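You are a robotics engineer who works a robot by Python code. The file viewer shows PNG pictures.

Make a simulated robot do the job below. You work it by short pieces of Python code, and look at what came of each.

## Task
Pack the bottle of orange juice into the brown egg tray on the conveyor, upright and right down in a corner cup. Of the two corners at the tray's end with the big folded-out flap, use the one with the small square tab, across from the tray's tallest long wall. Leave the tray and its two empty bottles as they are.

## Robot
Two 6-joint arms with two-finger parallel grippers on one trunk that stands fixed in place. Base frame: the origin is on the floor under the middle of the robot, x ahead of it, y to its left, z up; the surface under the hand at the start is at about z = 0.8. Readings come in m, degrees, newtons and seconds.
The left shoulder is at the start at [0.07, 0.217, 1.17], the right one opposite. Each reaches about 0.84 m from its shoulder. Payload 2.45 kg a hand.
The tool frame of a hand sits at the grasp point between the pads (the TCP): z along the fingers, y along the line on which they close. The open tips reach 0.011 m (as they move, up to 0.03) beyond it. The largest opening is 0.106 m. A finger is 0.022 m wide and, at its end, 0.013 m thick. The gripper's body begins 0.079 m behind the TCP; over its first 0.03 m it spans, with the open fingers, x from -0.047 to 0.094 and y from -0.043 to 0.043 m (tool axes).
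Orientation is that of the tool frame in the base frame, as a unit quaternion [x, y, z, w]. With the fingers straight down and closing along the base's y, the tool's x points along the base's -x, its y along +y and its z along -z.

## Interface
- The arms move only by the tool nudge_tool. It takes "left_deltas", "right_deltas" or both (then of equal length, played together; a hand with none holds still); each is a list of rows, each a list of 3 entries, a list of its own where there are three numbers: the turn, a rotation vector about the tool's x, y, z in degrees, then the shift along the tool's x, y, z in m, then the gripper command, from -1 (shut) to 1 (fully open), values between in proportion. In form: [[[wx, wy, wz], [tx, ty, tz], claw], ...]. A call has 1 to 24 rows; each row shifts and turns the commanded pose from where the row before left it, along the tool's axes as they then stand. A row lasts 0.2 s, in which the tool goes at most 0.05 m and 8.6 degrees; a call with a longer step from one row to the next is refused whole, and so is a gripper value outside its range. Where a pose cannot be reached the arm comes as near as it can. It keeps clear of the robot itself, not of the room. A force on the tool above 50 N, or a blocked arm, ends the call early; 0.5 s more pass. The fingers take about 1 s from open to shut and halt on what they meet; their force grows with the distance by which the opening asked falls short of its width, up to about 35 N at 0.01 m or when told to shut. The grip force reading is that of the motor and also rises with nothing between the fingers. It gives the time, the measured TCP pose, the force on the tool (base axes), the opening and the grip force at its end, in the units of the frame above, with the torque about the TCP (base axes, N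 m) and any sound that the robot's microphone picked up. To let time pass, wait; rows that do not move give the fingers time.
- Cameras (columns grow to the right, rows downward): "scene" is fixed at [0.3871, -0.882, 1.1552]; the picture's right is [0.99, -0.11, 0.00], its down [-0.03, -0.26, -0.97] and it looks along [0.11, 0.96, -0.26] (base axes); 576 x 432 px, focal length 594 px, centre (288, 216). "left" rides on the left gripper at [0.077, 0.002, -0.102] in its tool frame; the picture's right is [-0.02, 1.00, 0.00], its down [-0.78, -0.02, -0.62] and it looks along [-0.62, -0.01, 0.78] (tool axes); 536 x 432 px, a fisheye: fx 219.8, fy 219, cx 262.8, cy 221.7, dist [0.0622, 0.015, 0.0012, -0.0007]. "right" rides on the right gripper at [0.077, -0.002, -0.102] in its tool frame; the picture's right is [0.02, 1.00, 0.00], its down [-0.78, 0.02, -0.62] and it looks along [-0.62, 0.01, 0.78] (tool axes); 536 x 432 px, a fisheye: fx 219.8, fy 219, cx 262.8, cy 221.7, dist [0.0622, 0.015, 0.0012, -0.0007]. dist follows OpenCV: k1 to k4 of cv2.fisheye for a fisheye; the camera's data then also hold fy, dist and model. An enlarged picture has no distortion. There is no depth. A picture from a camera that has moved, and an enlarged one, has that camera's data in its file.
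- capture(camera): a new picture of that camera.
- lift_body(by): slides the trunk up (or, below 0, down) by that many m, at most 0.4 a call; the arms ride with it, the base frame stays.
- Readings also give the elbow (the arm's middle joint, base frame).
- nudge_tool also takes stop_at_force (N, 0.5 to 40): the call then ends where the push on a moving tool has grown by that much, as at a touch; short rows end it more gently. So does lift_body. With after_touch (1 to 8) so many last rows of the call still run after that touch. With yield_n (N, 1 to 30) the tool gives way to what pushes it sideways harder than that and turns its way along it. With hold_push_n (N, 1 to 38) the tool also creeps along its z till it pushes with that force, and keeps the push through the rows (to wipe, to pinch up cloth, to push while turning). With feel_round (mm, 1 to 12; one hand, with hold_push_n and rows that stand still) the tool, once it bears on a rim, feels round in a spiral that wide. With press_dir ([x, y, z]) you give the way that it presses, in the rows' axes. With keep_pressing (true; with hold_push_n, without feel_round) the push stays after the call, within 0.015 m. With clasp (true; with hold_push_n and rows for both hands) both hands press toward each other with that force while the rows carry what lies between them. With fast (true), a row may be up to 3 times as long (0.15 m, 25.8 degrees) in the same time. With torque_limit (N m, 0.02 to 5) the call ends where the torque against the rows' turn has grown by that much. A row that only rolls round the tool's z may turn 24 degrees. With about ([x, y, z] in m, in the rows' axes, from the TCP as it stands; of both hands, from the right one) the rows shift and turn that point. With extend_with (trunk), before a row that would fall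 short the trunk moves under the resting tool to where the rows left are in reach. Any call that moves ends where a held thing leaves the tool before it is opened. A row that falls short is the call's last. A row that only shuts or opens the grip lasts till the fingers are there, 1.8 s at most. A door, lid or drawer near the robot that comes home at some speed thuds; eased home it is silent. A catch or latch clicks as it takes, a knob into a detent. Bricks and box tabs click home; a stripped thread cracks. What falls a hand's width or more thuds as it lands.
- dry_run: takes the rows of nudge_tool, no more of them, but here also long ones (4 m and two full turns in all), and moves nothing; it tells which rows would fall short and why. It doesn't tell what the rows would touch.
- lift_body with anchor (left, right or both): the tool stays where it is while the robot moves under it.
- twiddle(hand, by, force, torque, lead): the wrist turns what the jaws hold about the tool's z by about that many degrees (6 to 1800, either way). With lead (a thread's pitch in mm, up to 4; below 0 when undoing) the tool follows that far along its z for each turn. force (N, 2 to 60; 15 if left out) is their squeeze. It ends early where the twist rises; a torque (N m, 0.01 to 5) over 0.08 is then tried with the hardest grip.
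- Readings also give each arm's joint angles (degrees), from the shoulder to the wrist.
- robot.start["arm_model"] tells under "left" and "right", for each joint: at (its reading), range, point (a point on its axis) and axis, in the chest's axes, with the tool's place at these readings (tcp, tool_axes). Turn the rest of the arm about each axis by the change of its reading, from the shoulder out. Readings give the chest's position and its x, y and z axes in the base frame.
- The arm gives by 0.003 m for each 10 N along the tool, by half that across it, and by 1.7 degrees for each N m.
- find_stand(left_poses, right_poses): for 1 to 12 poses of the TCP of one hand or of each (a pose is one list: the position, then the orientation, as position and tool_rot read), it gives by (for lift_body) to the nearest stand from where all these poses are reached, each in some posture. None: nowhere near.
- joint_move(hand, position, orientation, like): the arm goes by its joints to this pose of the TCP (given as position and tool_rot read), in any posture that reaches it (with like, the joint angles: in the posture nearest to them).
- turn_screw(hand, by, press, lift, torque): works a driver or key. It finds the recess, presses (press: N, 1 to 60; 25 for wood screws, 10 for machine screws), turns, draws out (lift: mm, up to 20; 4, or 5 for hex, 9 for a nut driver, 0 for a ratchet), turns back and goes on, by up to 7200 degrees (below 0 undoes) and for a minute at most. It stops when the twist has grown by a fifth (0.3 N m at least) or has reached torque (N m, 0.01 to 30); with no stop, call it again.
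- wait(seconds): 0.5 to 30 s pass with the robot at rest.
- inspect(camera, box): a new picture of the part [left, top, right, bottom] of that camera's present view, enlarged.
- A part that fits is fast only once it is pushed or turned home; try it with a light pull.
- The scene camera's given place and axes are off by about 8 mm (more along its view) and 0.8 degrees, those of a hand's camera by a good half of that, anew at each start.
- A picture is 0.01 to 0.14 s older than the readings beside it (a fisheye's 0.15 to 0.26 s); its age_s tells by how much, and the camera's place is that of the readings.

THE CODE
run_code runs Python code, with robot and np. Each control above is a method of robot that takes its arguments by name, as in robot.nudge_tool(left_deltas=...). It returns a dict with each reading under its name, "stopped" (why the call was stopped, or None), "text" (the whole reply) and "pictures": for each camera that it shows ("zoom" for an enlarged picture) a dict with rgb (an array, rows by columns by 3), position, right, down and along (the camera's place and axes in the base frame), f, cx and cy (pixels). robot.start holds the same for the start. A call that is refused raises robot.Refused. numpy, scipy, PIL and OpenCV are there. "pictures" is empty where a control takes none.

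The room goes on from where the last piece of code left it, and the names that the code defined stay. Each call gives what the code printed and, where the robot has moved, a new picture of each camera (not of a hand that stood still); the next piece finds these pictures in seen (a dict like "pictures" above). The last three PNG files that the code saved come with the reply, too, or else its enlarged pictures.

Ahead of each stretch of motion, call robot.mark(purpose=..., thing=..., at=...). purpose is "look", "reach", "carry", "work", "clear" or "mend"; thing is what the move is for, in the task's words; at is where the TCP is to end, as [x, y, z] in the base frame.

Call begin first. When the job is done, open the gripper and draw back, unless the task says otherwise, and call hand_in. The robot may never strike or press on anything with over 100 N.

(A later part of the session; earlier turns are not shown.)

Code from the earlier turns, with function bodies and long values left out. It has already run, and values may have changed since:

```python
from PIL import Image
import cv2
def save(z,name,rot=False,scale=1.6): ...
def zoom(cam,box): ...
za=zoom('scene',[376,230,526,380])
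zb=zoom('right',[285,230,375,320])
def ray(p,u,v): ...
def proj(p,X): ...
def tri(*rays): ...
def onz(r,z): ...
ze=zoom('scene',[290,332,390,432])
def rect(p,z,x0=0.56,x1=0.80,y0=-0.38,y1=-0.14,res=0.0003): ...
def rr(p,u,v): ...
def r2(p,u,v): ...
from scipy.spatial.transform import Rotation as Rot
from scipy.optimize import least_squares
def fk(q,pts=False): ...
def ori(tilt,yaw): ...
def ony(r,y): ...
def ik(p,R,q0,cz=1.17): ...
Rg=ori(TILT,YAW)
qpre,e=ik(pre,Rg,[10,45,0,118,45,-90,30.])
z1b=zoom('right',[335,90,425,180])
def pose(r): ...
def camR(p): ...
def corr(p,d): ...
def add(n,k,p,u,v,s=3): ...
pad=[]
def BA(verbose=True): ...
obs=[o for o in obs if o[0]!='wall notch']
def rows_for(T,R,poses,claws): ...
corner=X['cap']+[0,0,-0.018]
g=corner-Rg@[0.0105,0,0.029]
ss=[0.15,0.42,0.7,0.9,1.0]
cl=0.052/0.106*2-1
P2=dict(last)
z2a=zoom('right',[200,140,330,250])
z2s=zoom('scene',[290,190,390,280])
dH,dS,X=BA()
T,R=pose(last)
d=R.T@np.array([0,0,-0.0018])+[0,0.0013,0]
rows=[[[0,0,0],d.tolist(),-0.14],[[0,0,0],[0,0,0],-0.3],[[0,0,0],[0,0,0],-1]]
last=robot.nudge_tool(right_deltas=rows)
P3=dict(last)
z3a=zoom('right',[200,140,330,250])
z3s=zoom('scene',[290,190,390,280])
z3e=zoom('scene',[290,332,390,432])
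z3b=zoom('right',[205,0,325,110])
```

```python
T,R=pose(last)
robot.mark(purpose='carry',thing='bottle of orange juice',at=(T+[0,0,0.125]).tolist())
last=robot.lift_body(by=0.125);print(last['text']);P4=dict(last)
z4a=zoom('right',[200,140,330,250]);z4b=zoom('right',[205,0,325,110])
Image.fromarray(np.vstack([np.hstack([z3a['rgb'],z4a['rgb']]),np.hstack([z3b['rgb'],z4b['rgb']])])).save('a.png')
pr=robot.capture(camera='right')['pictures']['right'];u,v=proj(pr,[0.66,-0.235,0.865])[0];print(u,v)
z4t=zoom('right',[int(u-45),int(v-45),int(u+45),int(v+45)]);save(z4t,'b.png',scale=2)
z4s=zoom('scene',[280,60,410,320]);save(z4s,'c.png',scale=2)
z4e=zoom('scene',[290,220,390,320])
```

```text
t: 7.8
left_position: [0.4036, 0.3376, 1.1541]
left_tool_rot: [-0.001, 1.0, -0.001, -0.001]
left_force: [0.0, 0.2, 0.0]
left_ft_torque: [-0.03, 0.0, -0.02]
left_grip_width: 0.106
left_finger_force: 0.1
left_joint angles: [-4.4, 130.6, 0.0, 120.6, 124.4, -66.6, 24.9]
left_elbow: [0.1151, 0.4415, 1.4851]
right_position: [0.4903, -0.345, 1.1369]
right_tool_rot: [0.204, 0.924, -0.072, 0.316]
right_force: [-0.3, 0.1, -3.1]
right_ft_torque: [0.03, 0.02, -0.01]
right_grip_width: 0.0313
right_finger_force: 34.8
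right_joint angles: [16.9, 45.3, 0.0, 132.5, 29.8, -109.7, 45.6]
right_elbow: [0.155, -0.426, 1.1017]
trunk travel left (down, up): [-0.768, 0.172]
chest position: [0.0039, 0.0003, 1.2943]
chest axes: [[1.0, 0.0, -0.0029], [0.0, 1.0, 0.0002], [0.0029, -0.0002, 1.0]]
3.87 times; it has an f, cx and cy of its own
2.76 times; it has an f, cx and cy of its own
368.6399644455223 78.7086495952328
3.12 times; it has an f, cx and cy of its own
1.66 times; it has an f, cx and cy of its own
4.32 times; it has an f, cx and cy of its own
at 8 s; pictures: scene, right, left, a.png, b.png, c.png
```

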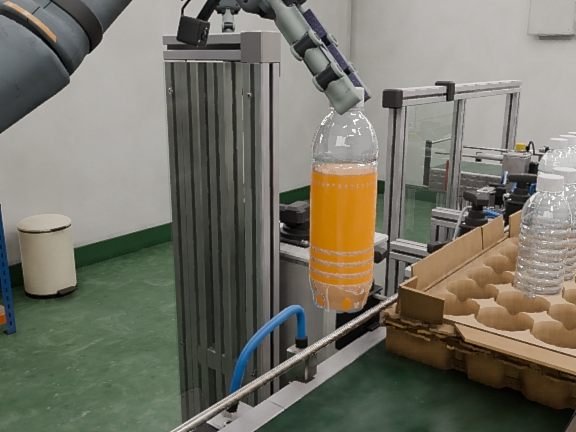

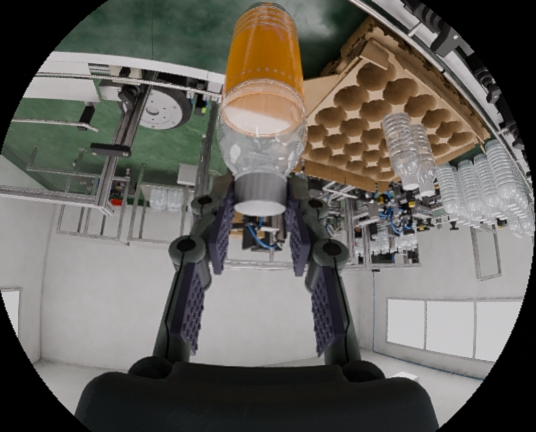

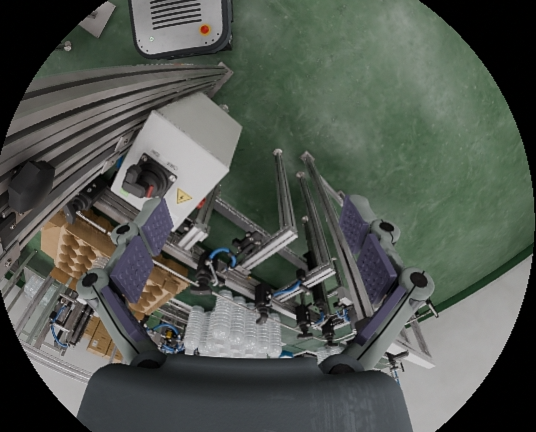

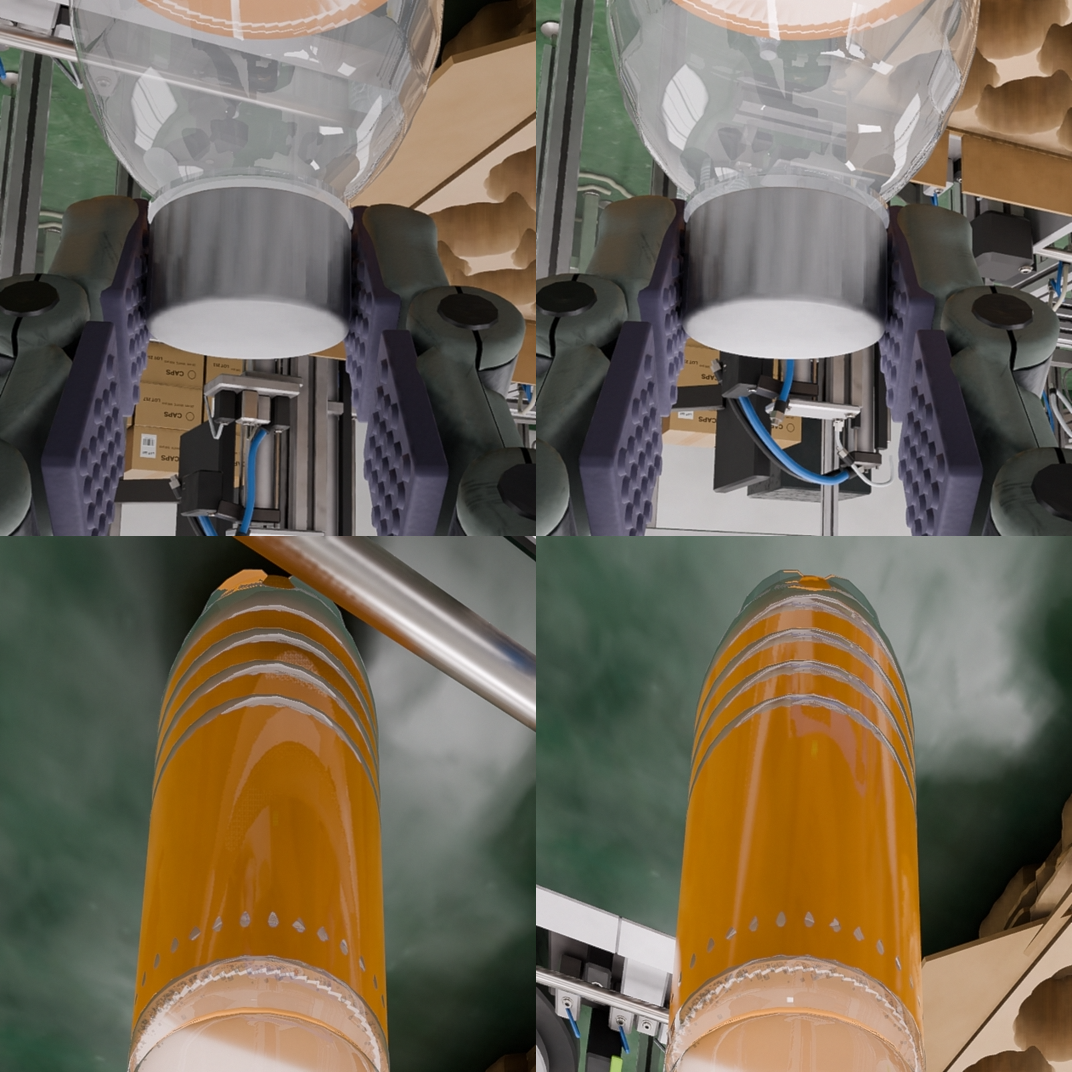

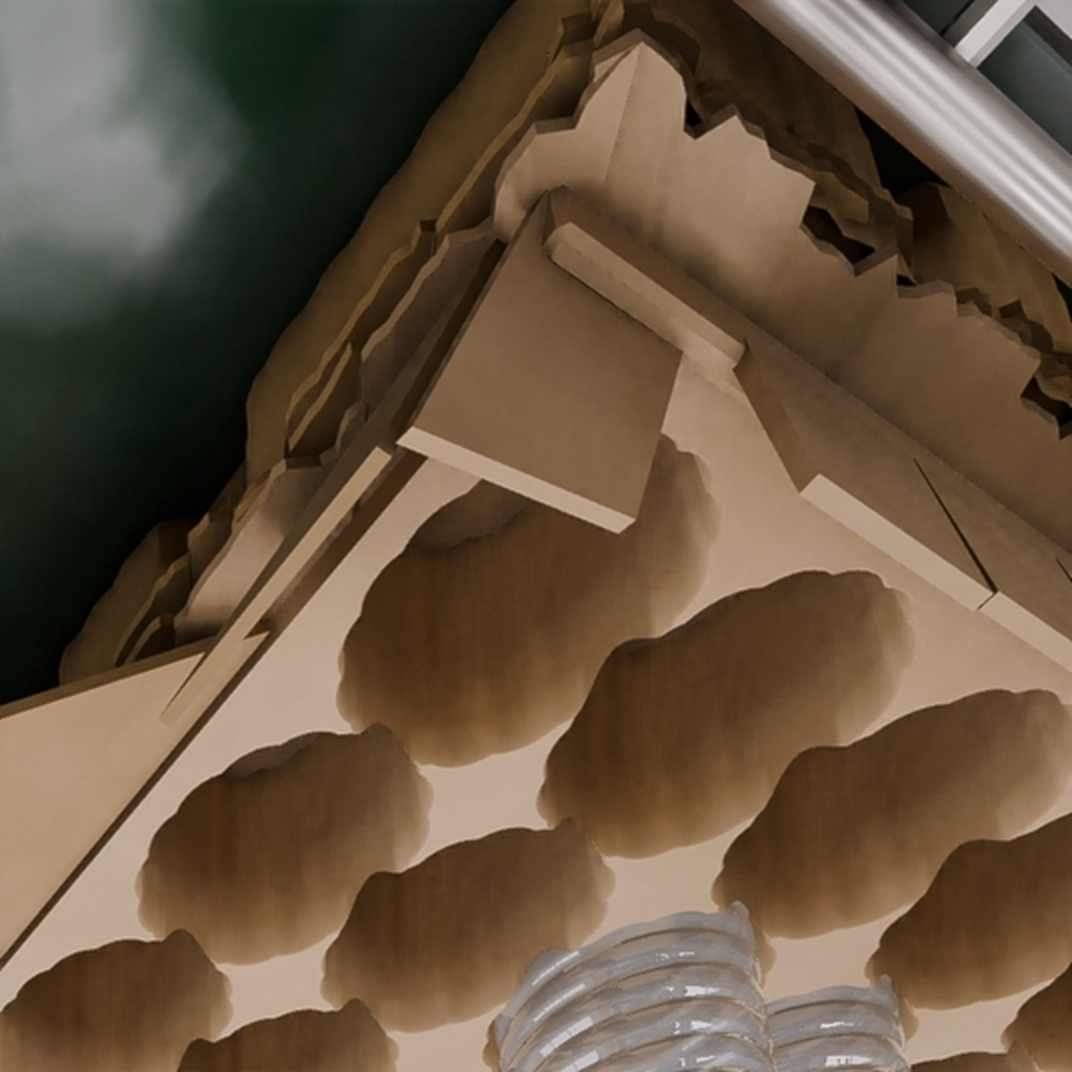

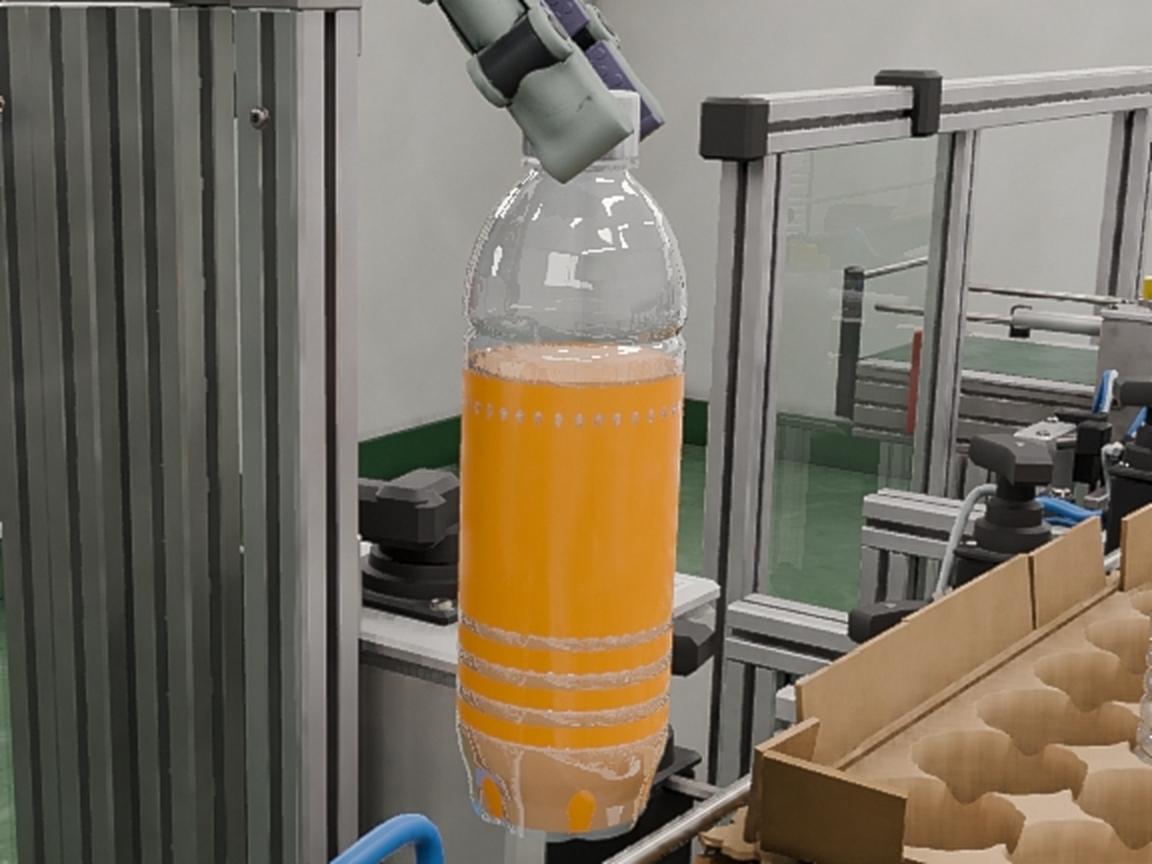

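```python
for k,uv in {'endtab top far':(167,720),'endtab top corner':(384,452),'sidetab top corner':(404,435),'sidetab top far':(627,526),'wall top start':(809,484)}.items(): add(k,'h',z4t,*uv)
add('dia00','h',z4t,486,797,5)
add('rimtip','h',z4t,643,42);add('rimtip','h',z1b,662,187);add('rimtip','h',zb,587,202)
add('ledge','h',z4t,683,351);add('ledge','h',z1b,712,464)
def BA(verbose=True):
    names=sorted({o[0] for o in obs});nk=max(p[-1] for p in pad)+1
    X0=[tri(*[r2(o[2],o[3],o[4]) for o in obs if o[0]==n])[0] for n in names]
    wk={p[-1]:p[0]['right_grip_width'] for p in pad}
    x0=np.r_[np.zeros(12),0.0105,0.026,np.ravel([[wk[k]/2,wk[k]/2,0.010] for k in range(nk)]),np.ravel(X0)];m=14+3*nk
    def f(x):
        D={'h':x[:6],'s':x[6:12]};X=x[m:].reshape(-1,3);res=[]
        for n,k,p,u,v,s in obs: res+=list((proj(corr(p,D[k]),X[names.index(n)])[0]*2-[u,v])/s)
        for st,k,p,sx,sy,tp,u,v,key in pad:
            T,R=pose(st);Xp=T+R@[sx*x[12],sy*x[14+3*key+tp],x[16+3*key]-(0 if tp else x[13])]
            res+=list((proj(corr(p,D[k]),Xp)[0]*2-[u,v])/5)
        res+=list(x[:3]/[0.004,0.004,0.01])+list(x[3:6]/np.radians(.45))+list(x[6:9]/[.006,.006,.015])+list(x[9:12]/np.radians(.6))
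        res+=[(x[12]-.0105)/.001,(x[16]-.010)/.0015]
        return np.array(res)
    s=least_squares(f,x0,x_scale=0.01);x=s.x;sd=np.sqrt(np.diag(np.linalg.inv(s.jac.T@s.jac)))
    X=dict(zip(names,x[m:].reshape(-1,3)))
    if verbose:
        print('cost',2*s.cost,len(s.fun)-len(x));print('hand',x[:3],np.degrees(x[3:6]),'scene',x[6:9],np.degrees(x[9:12]),'pad',x[12:m])
        for i,n in enumerate(names): print(n,X[n],sd[m+3*i:m+3+3*i])
        print(s.fun.round(1))
    return x[:6],x[6:12],X
dH,dS,X=BA()
zt=X['dia00'][2]
ims=[rect(p,zt,0.59,0.77,-0.32,-0.14,0.0003) for p in (corr(z4t,dH),corr(zb,dH),corr(z1b,dH),corr(za,dS))]
Image.fromarray(np.vstack([np.hstack(ims[:2]),np.hstack(ims[2:])])).save('a.png')
```

```text
cost 114.18690688078445 81
hand [ 0.0022 -0.005   0.0111] [-0.0378  0.1794 -0.3502] scene [-0.0046 -0.0036  0.0181] [-0.3698  0.4733 -0.2483] pad [0.0108 0.0257 0.0563 0.0547 0.0135 0.0273 0.0262 0.0298]
cap [ 0.4971 -0.3498  1.0015] [0.0006 0.0003 0.0008]
dia00 [ 0.7078 -0.2251  0.8601] [0.0021 0.0012 0.0013]
endtab top corner [ 0.5893 -0.2582  0.898 ] [0.0012 0.0006 0.0009]
endtab top far [ 0.6254 -0.2945  0.897 ] [0.0012 0.0007 0.0009]
ledge [ 0.6208 -0.2055  0.8612] [0.002  0.0009 0.0016]
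rimtip [ 0.5809 -0.2179  0.8482] [0.0017 0.0007 0.0015]
sidetab top corner [ 0.5877 -0.2554  0.8983] [0.0012 0.0006 0.0009]
sidetab top far [ 0.6214 -0.2177  0.8942] [0.0013 0.0007 0.0009]
wall top start [ 0.6225 -0.1923  0.8981] [0.0014 0.0008 0.0009]
[ 0.   0.5  0.9 -0.3  0.2  0.2  0.3 -0.1 -0.1  1.   1.  -0.2  0.2 -0.3
 -0.9 -0.1  0.1 -0.3  0.2 -1.3  0.   0.7 -0.3  0.4 -0.6  0.9  0.1  0.3
 -0.6  0.4 -0.8  0.7 -0.3  2.4 -1.3  3.8  0.5 -0.3  0.4 -0.5 -0.3  0.4
  1.  -3.4 -0.7 -0.   0.2 -0.4  0.3 -0.2  0.5 -0.4  0.8  0.4 -0.1 -0.4
  0.3  0.4 -0.6  0.2  0.8 -0.9  0.5 -0.  -0.4  0.  -1.5  0.8 -1.3  0.6
 -1.8  0.5 -1.8  0.8 -1.1  1.5 -1.3  1.4 -1.8  1.2 -1.4  0.9  0.7  0.3
  0.9 -0.3  0.5 -0.4  1.  -0.   1.6  1.3  0.6 -0.6  0.5 -1.3  0.9 -0.3
  0.8 -1.4  0.   0.2  0.5 -0.7  0.5 -0.3  1.  -0.6 -1.9 -0.9 -1.3 -0.2
  0.6 -1.5  0.5 -1.3  1.1 -0.1  0.4 -0.8 -0.8 -0.6  1.2 -0.6  0.8 -0.4
  0.3  2.4]
at 8 s; pictures: a.png
```

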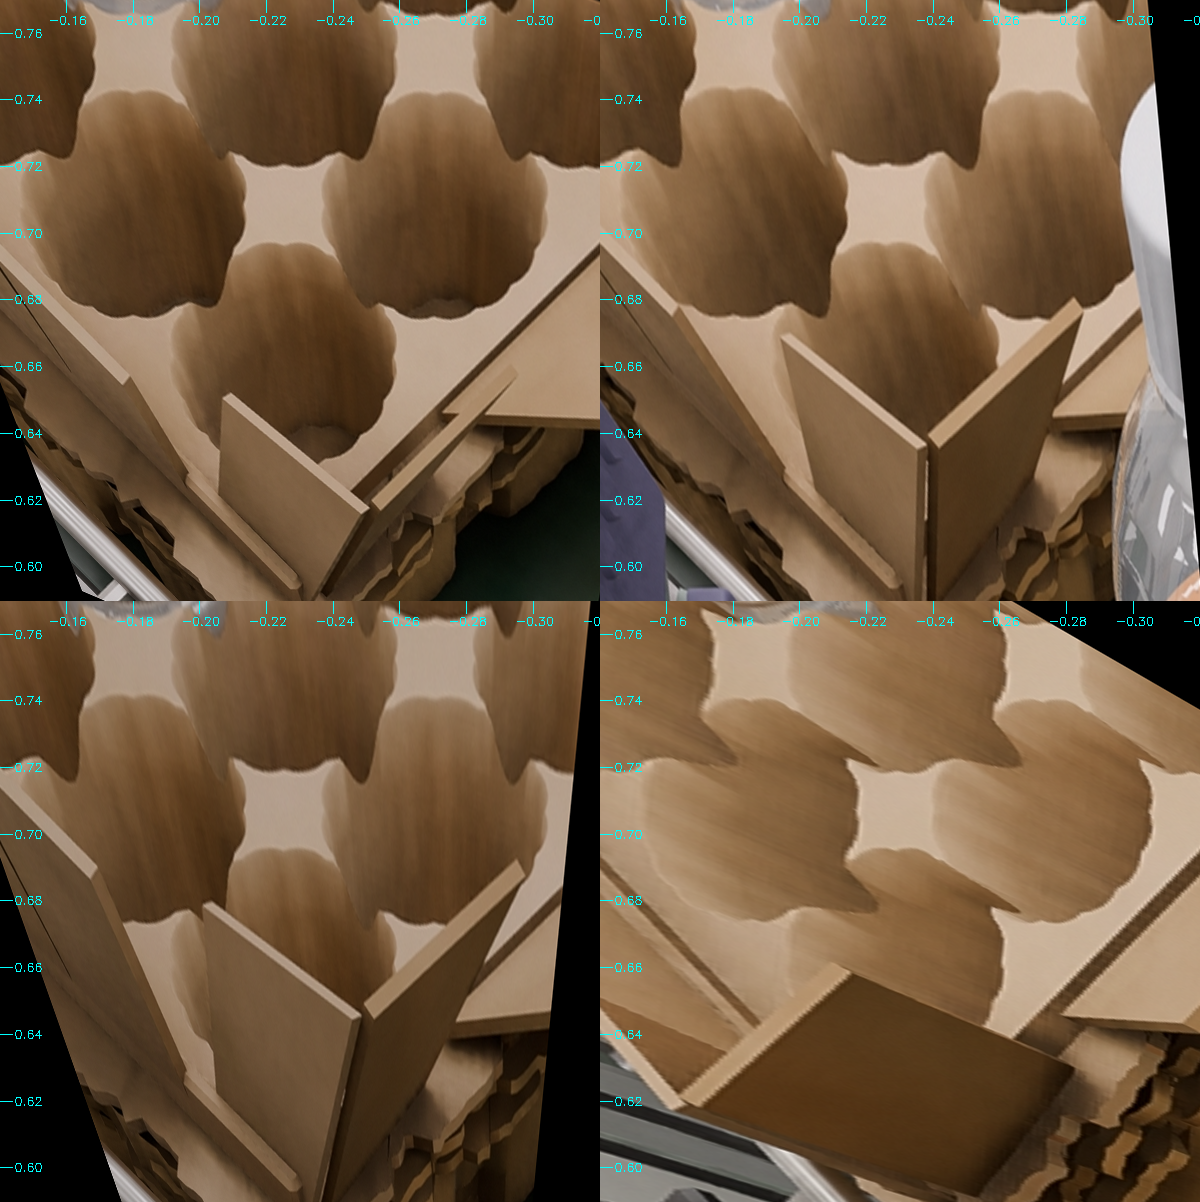

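```python
T3,R3=pose(P3)
capTool=R3.T@(X['cap']-T3); botTool=R3.T@(X['cap']-[0,0,0.203]-T3)
cup=np.array([0.6637,-0.2250])
T,R=pose(last)
goal=np.r_[cup-(X['cap']-T3)[:2], T3[2]+0.075]
sm=lambda s:(lambda t:t*t*(3-2*t))(np.clip(s,0,1))
N=17;poses=[]
for i in range(1,N+1):
    a=sm(i/12);b=sm((i-10)/7)
    poses.append((np.r_[T[:2]+(goal-T)[:2]*a,T[2]+(goal[2]-T[2])*b],R3))
q=np.array(last['right_joint angles'])
for p,_ in poses:
    q,e=ik(p,R3,q,1.2943);print(p,q.round(0),round(e,4))
rows=rows_for(T,R,poses,[-1]*N)
print(robot.dry_run(right_deltas=rows)['text'])
```

```text
[ 0.4936 -0.3425  1.1369] [  18.   41.    0.  132.   27. -111.   43.] 0.0
[ 0.5026 -0.3358  1.1369] [  20.   34.    0.  130.   20. -114.   37.] 0.0
[ 0.5162 -0.3255  1.1369] [  23.   25.    0.  128.   11. -116.   30.] 0.0
[ 0.5332 -0.3127  1.1369] [  26.   16.    0.  124.    1. -115.   23.] 0.0
[ 0.5526 -0.2981  1.1369] [  29.    9.    0.  120.   -7. -114.   18.] 0.0
[ 0.5731 -0.2827  1.1369] [  31.    3.    0.  116.  -13. -111.   15.] 0.0
[ 0.5936 -0.2672  1.1369] [  34.   -2.    0.  111.  -18. -109.   14.] 0.0
[ 0.613  -0.2526  1.1369] [  36.   -5.    0.  106.  -21. -106.   14.] 0.0
[ 0.6301 -0.2398  1.1369] [  38.   -7.    0.  102.  -23. -104.   15.] 0.0
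[ 0.6437 -0.2296  1.1369] [  40.   -9.    0.   98.  -24. -102.   15.] 0.0
[ 0.6527 -0.2228  1.1342] [  41.  -10.    0.   95.  -25. -101.   16.] 0.0
[ 0.656  -0.2203  1.1273] [ 41. -10.   0.  94. -25. -99.  17.] 0.0
[ 0.656  -0.2203  1.1179] [ 40. -10.   0.  94. -25. -98.  17.] 0.0
[ 0.656  -0.2203  1.1075] [ 38. -10.   0.  94. -25. -97.  17.] 0.0
[ 0.656  -0.2203  1.0981] [ 37. -10.   0.  94. -25. -96.  18.] 0.0
[ 0.656  -0.2203  1.0912] [ 37. -10.   0.  94. -25. -95.  18.] 0.0
[ 0.656  -0.2203  1.0885] [ 36. -10.   0.  94. -25. -95.  18.] 0.0
every row is in reach
at 8 s; pictures: scene
```

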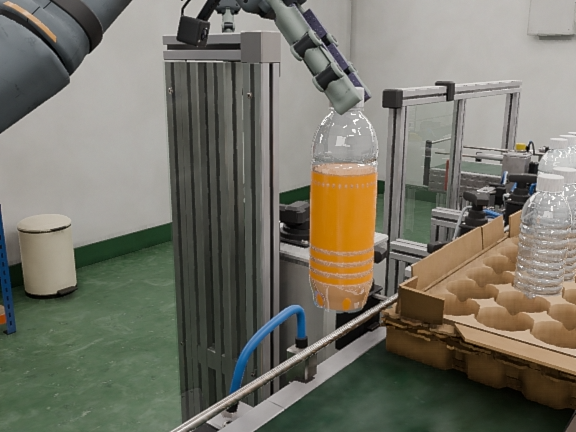

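```python
Rz=lambda d:Rot.from_euler('z',d,degrees=True).as_matrix()
c0=T+R3@capTool; c1=np.r_[cup,X['cap'][2]+0.075]
poses=[]
for i in range(1,N+1):
    a=sm(i/12);b=sm((i-10)/7);Ri=Rz(15*a)@R3
    c=np.r_[c0[0]+(c1[0]-c0[0])*(a+0.25*a*(1-a)),c0[1]+(c1[1]-c0[1])*(a-0.25*a*(1-a)),c0[2]+(c1[2]-c0[2])*b]
    poses.append((c-Ri@capTool,Ri))
q=np.array(last['right_joint angles']);qs=[]
for p,Ri in poses:
    q,e=ik(p,Ri,q,1.2943);qs.append(q)
print(np.min(qs,0),np.max(qs,0),poses[-1][0])
rows=rows_for(T,R,poses,[-1]*N)
txt=robot.dry_run(right_deltas=rows)['text'];print(txt)
assert 'every row' in txt and np.min(qs,0)[5]>-114
Rp=poses[-1][1]
robot.mark(purpose='carry',thing='bottle of orange juice',at=[float(poses[-1][0][0]),float(poses[-1][0][1]),1.02])
last=robot.nudge_tool(right_deltas=rows);print(last['text']);P5=dict(last)
T,R=pose(last);print('cap',T+R@capTool,'bottom',T+R@botTool)
z5b=zoom('right',[205,0,325,110])
z5t=zoom('right',[185,0,345,110]);save(z5t,'a.png',scale=2)
z5s=zoom('scene',[376,230,526,380]);save(z5s,'b.png',scale=2)
Image.fromarray(np.hstack([z4b['rgb'],z5b['rgb']])).save('c.png')
```

```text
[  18.1674   -3.5129    0.       97.7821   -9.8121 -113.2602    6.2322] [ 39.8356  41.9273   0.     131.5124  27.1691 -94.8355  42.7186] [ 0.655  -0.2225  1.0885]
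every row is in reach
t: 11.6
left_position: [0.4023, 0.3374, 1.1539]
left_tool_rot: [-0.001, 1.0, -0.001, -0.001]
left_force: [0.4, 0.2, 0.8]
left_ft_torque: [0.0, 0.03, -0.02]
left_grip_width: 0.106
left_finger_force: 0.1
left_joint angles: [-4.2, 130.5, 0.0, 120.8, 124.4, -66.7, 25.0]
left_elbow: [0.1151, 0.4415, 1.4851]
right_position: [0.6544, -0.2229, 1.0907]
right_tool_rot: [0.083, 0.942, -0.027, 0.323]
right_force: [-0.8, 0.2, -4.5]
right_ft_torque: [0.02, 0.04, -0.01]
right_grip_width: 0.0313
right_finger_force: 34.7
right_joint angles: [34.5, -3.3, 0.0, 98.4, -9.4, -95.2, 7.0]
right_elbow: [0.264, -0.2001, 1.0646]
right joints allow a turn about the tool's z of: [160.0, -180.0]
trunk travel left (down, up): [-0.768, 0.172]
chest position: [0.0039, 0.0013, 1.2947]
chest axes: [[1.0, 0.0, -0.0035], [0.0, 1.0, -0.0007], [0.0035, 0.0007, 1.0]]
cap [ 0.6631 -0.2254  1.0787] bottom [ 0.663  -0.2244  0.8757]
2.76 times; it has an f, cx and cy of its own
2.32 times; it has an f, cx and cy of its own
2.88 times; it has an f, cx and cy of its own
at 12 s; pictures: scene, right, a.png, b.png, c.png
```

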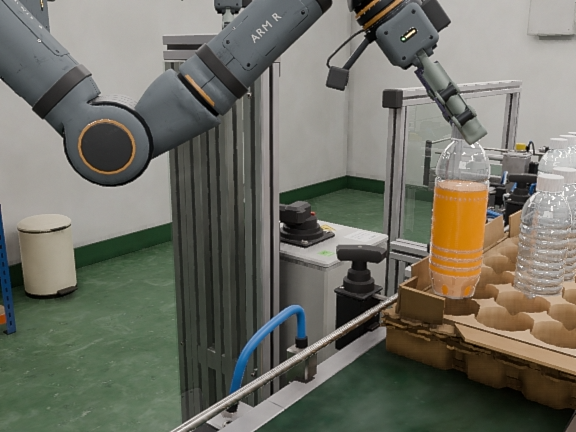

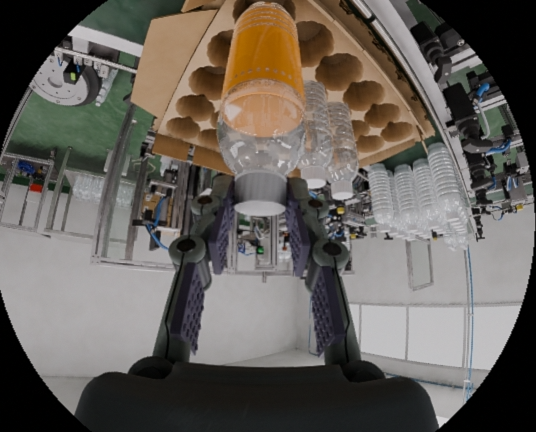

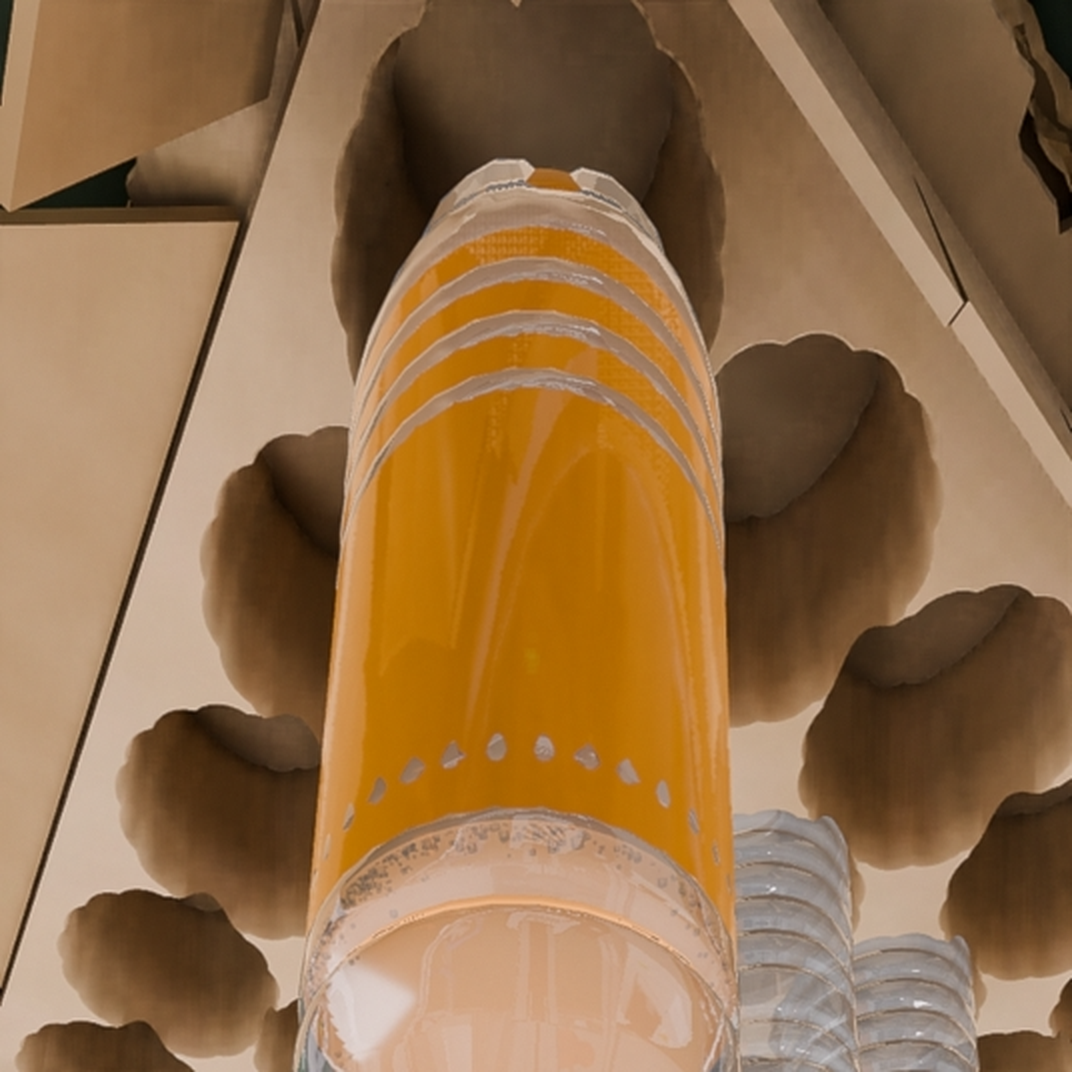

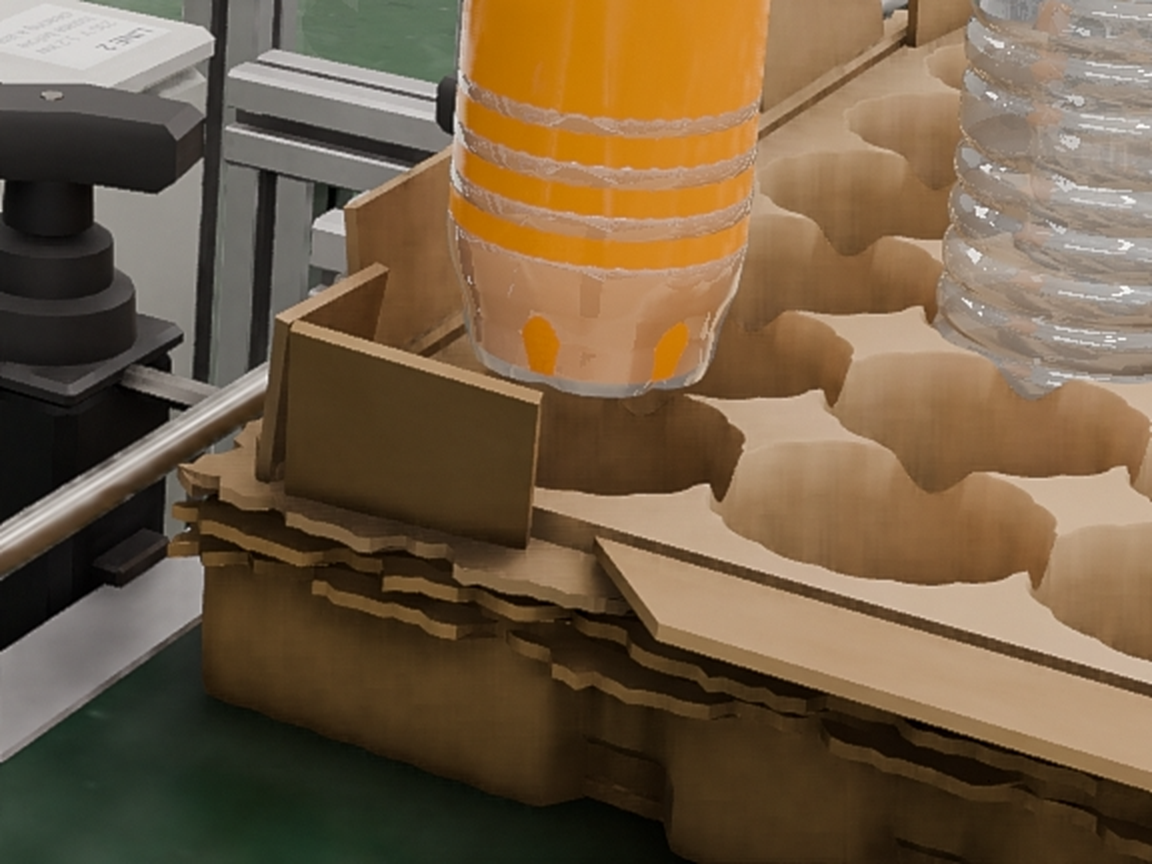

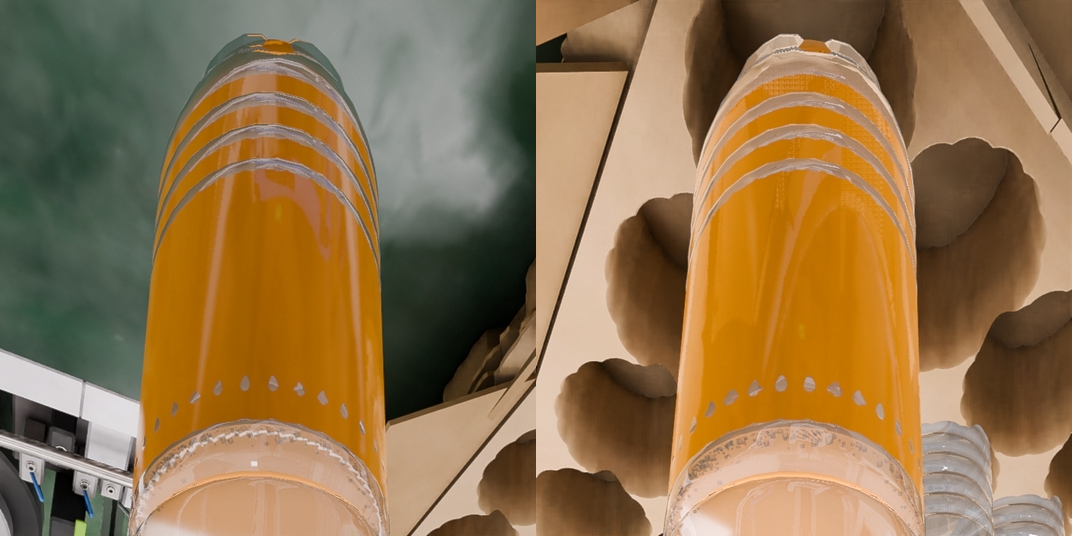

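```python
def circ(c,r,n=90):
    t=np.linspace(0,2*np.pi,n);return np.array(c)+np.stack([r*np.cos(t),r*np.sin(t),0*t],1)
def overlay(p,curves,scale=2):
    im=cv2.resize(np.ascontiguousarray(p['rgb']),None,fx=scale,fy=scale,interpolation=cv2.INTER_CUBIC)
    for C,col in curves:
        for u,v in proj(p,C)*scale: cv2.circle(im,(int(round(u)),int(round(v))),1,col,-1)
    return im
T,R=pose(last);B=T+R@botTool
cv=[(circ([*cup,0.86],0.0339),(0,255,255)),(circ(B+[0,0,.001],0.0235),(255,0,0)),(circ(B+[0,0,.026],0.0308),(0,0,255)),(circ([cup[0]+.045,cup[1]+.0455,0.86],0.0339),(0,255,255)),(circ([cup[0]+.045,cup[1]-.0455,0.86],0.0339),(0,255,255)),(circ([*cup,0.808],0.028),(0,255,0)),(circ([cup[0]+.045,cup[1]+.0455,0.808],0.028),(0,255,0))]
Image.fromarray(overlay(corr(z5t,dH),cv)).save('a.png')
Image.fromarray(overlay(corr(z5s,dS),cv[:5])).save('b.png')
Image.fromarray(rect(corr(z5t,dH),zt,0.59,0.77,-0.32,-0.14,0.0002)).save('c.png')
```

```text
at 12 s; pictures: a.png, b.png, c.png
```

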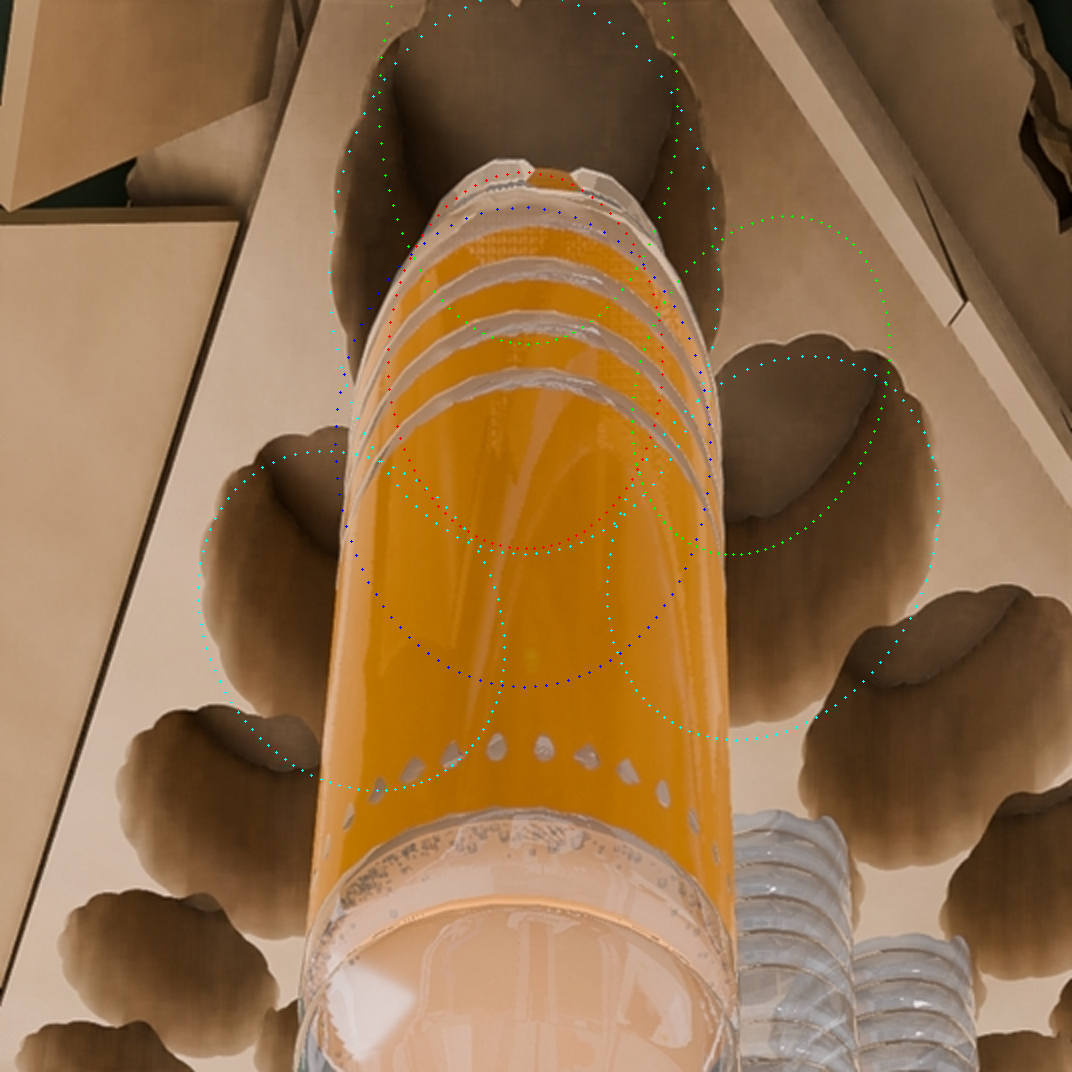

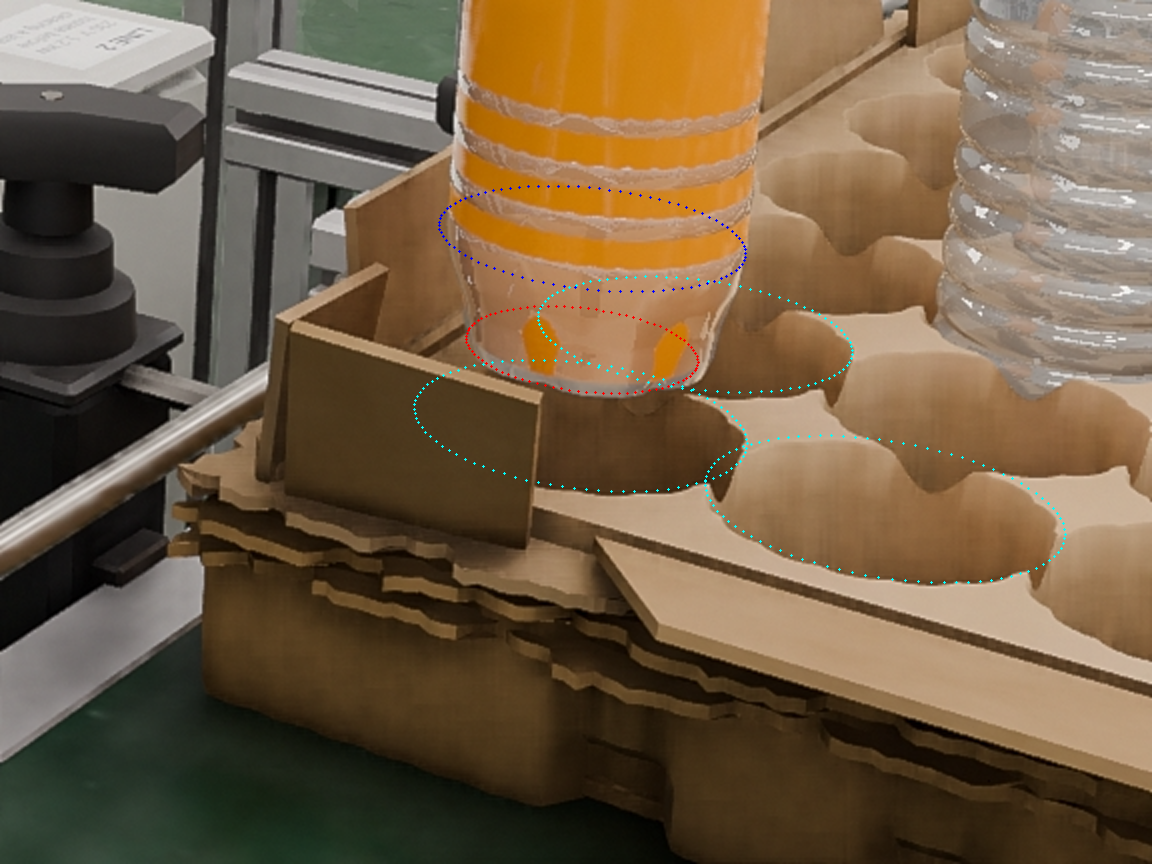

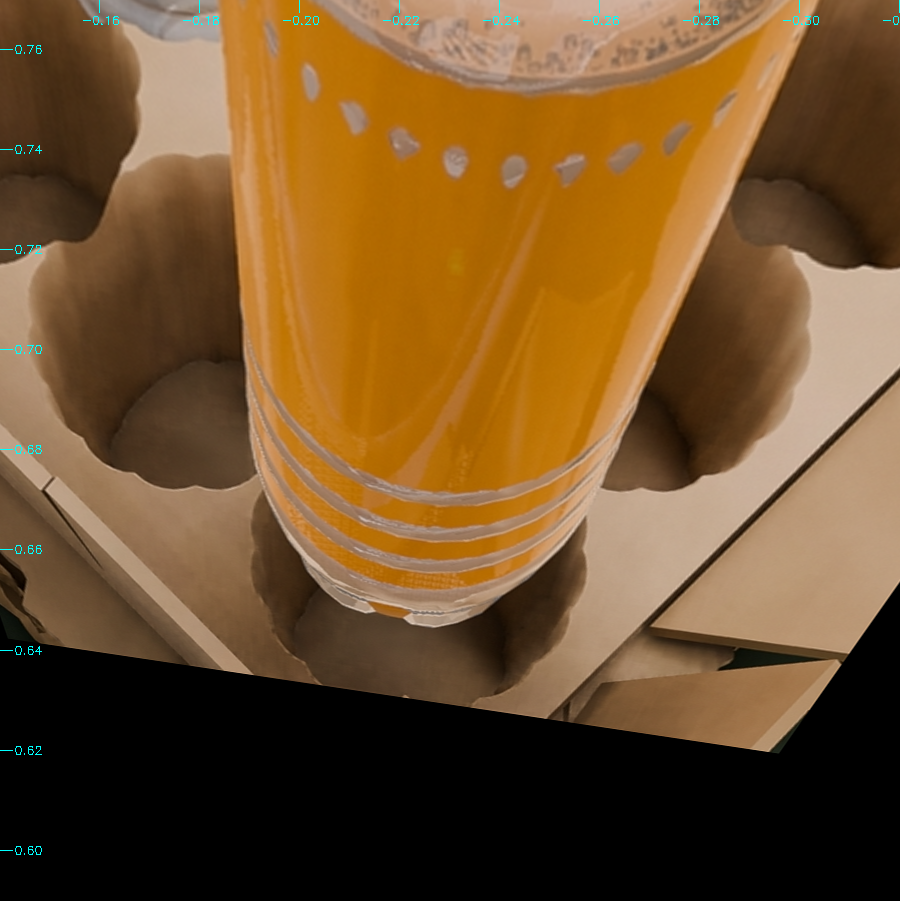

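```python
T,R=pose(last)
dz=np.cumsum([0.005]*11+[0.004,0.003,0.002]+[0.0015]*10)
poses=[(T+np.array([-0.0018,-0.0006,0])*min(1,(i+1)/3)-[0,0,d],R) for i,d in enumerate(dz)]
rows=rows_for(T,R,poses,[-1]*24)
robot.mark(purpose='carry',thing='bottle of orange juice',at=[float(poses[-1][0][0]),float(poses[-1][0][1]),1.02])
last=robot.nudge_tool(right_deltas=rows,stop_at_force=4.5);print(last['text']);P6=dict(last)
T,R=pose(last);print('cap',T+R@capTool,'bottom',T+R@botTool)
z6b=zoom('right',[205,0,325,110]);z6a=zoom('right',[200,140,330,250])
z6s=zoom('scene',[376,230,526,380]);save(z6s,'b.png',scale=2)
z6w=zoom('scene',[370,150,576,432]);save(z6w,'c.png',scale=2)
Image.fromarray(np.vstack([np.hstack([z5b['rgb'],z6b['rgb']]),np.hstack([z4a['rgb'],z6a['rgb']])])).save('a.png')
```

```text
t: 16.6
left_position: [0.4022, 0.3375, 1.1539]
left_tool_rot: [-0.001, 1.0, -0.001, -0.001]
left_force: [-0.3, 1.1, 1.2]
left_ft_torque: [-0.01, -0.01, 0.0]
left_grip_width: 0.106
left_finger_force: 0.1
left_joint angles: [-4.3, 130.6, 0.0, 120.7, 124.5, -66.7, 24.9]
left_elbow: [0.1165, 0.4435, 1.4851]
right_position: [0.6525, -0.2236, 1.0185]
right_tool_rot: [0.082, 0.943, -0.026, 0.322]
right_force: [-1.0, 0.0, -2.2]
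right_ft_torque: [-0.03, 0.06, -0.03]
right_grip_width: 0.0313
right_finger_force: 34.3
right_joint angles: [26.9, -3.0, 0.0, 95.8, -9.1, -85.1, 8.2]
right_elbow: [0.2298, -0.1996, 1.0439]
right joints allow a turn about the tool's z of: [160.0, -180.0]
trunk travel left (down, up): [-0.767, 0.173]
chest position: [0.0035, 0.0013, 1.2947]
chest axes: [[1.0, 0.0, -0.0032], [0.0, 1.0, -0.0007], [0.0032, 0.0007, 1.0]]
stopped in row 23 (right hand): the force on the tool changed by as much as was asked; the commanded pose now lies on the row's line, as far along as the tool got
cap [ 0.6612 -0.226   1.0065] bottom [ 0.6606 -0.2248  0.8035]
2.76 times; it has an f, cx and cy of its own
3.87 times; it has an f, cx and cy of its own
2.88 times; it has an f, cx and cy of its own
1.53 times; it has an f, cx and cy of its own
at 17 s; pictures: scene, right, b.png, c.png, a.png
```

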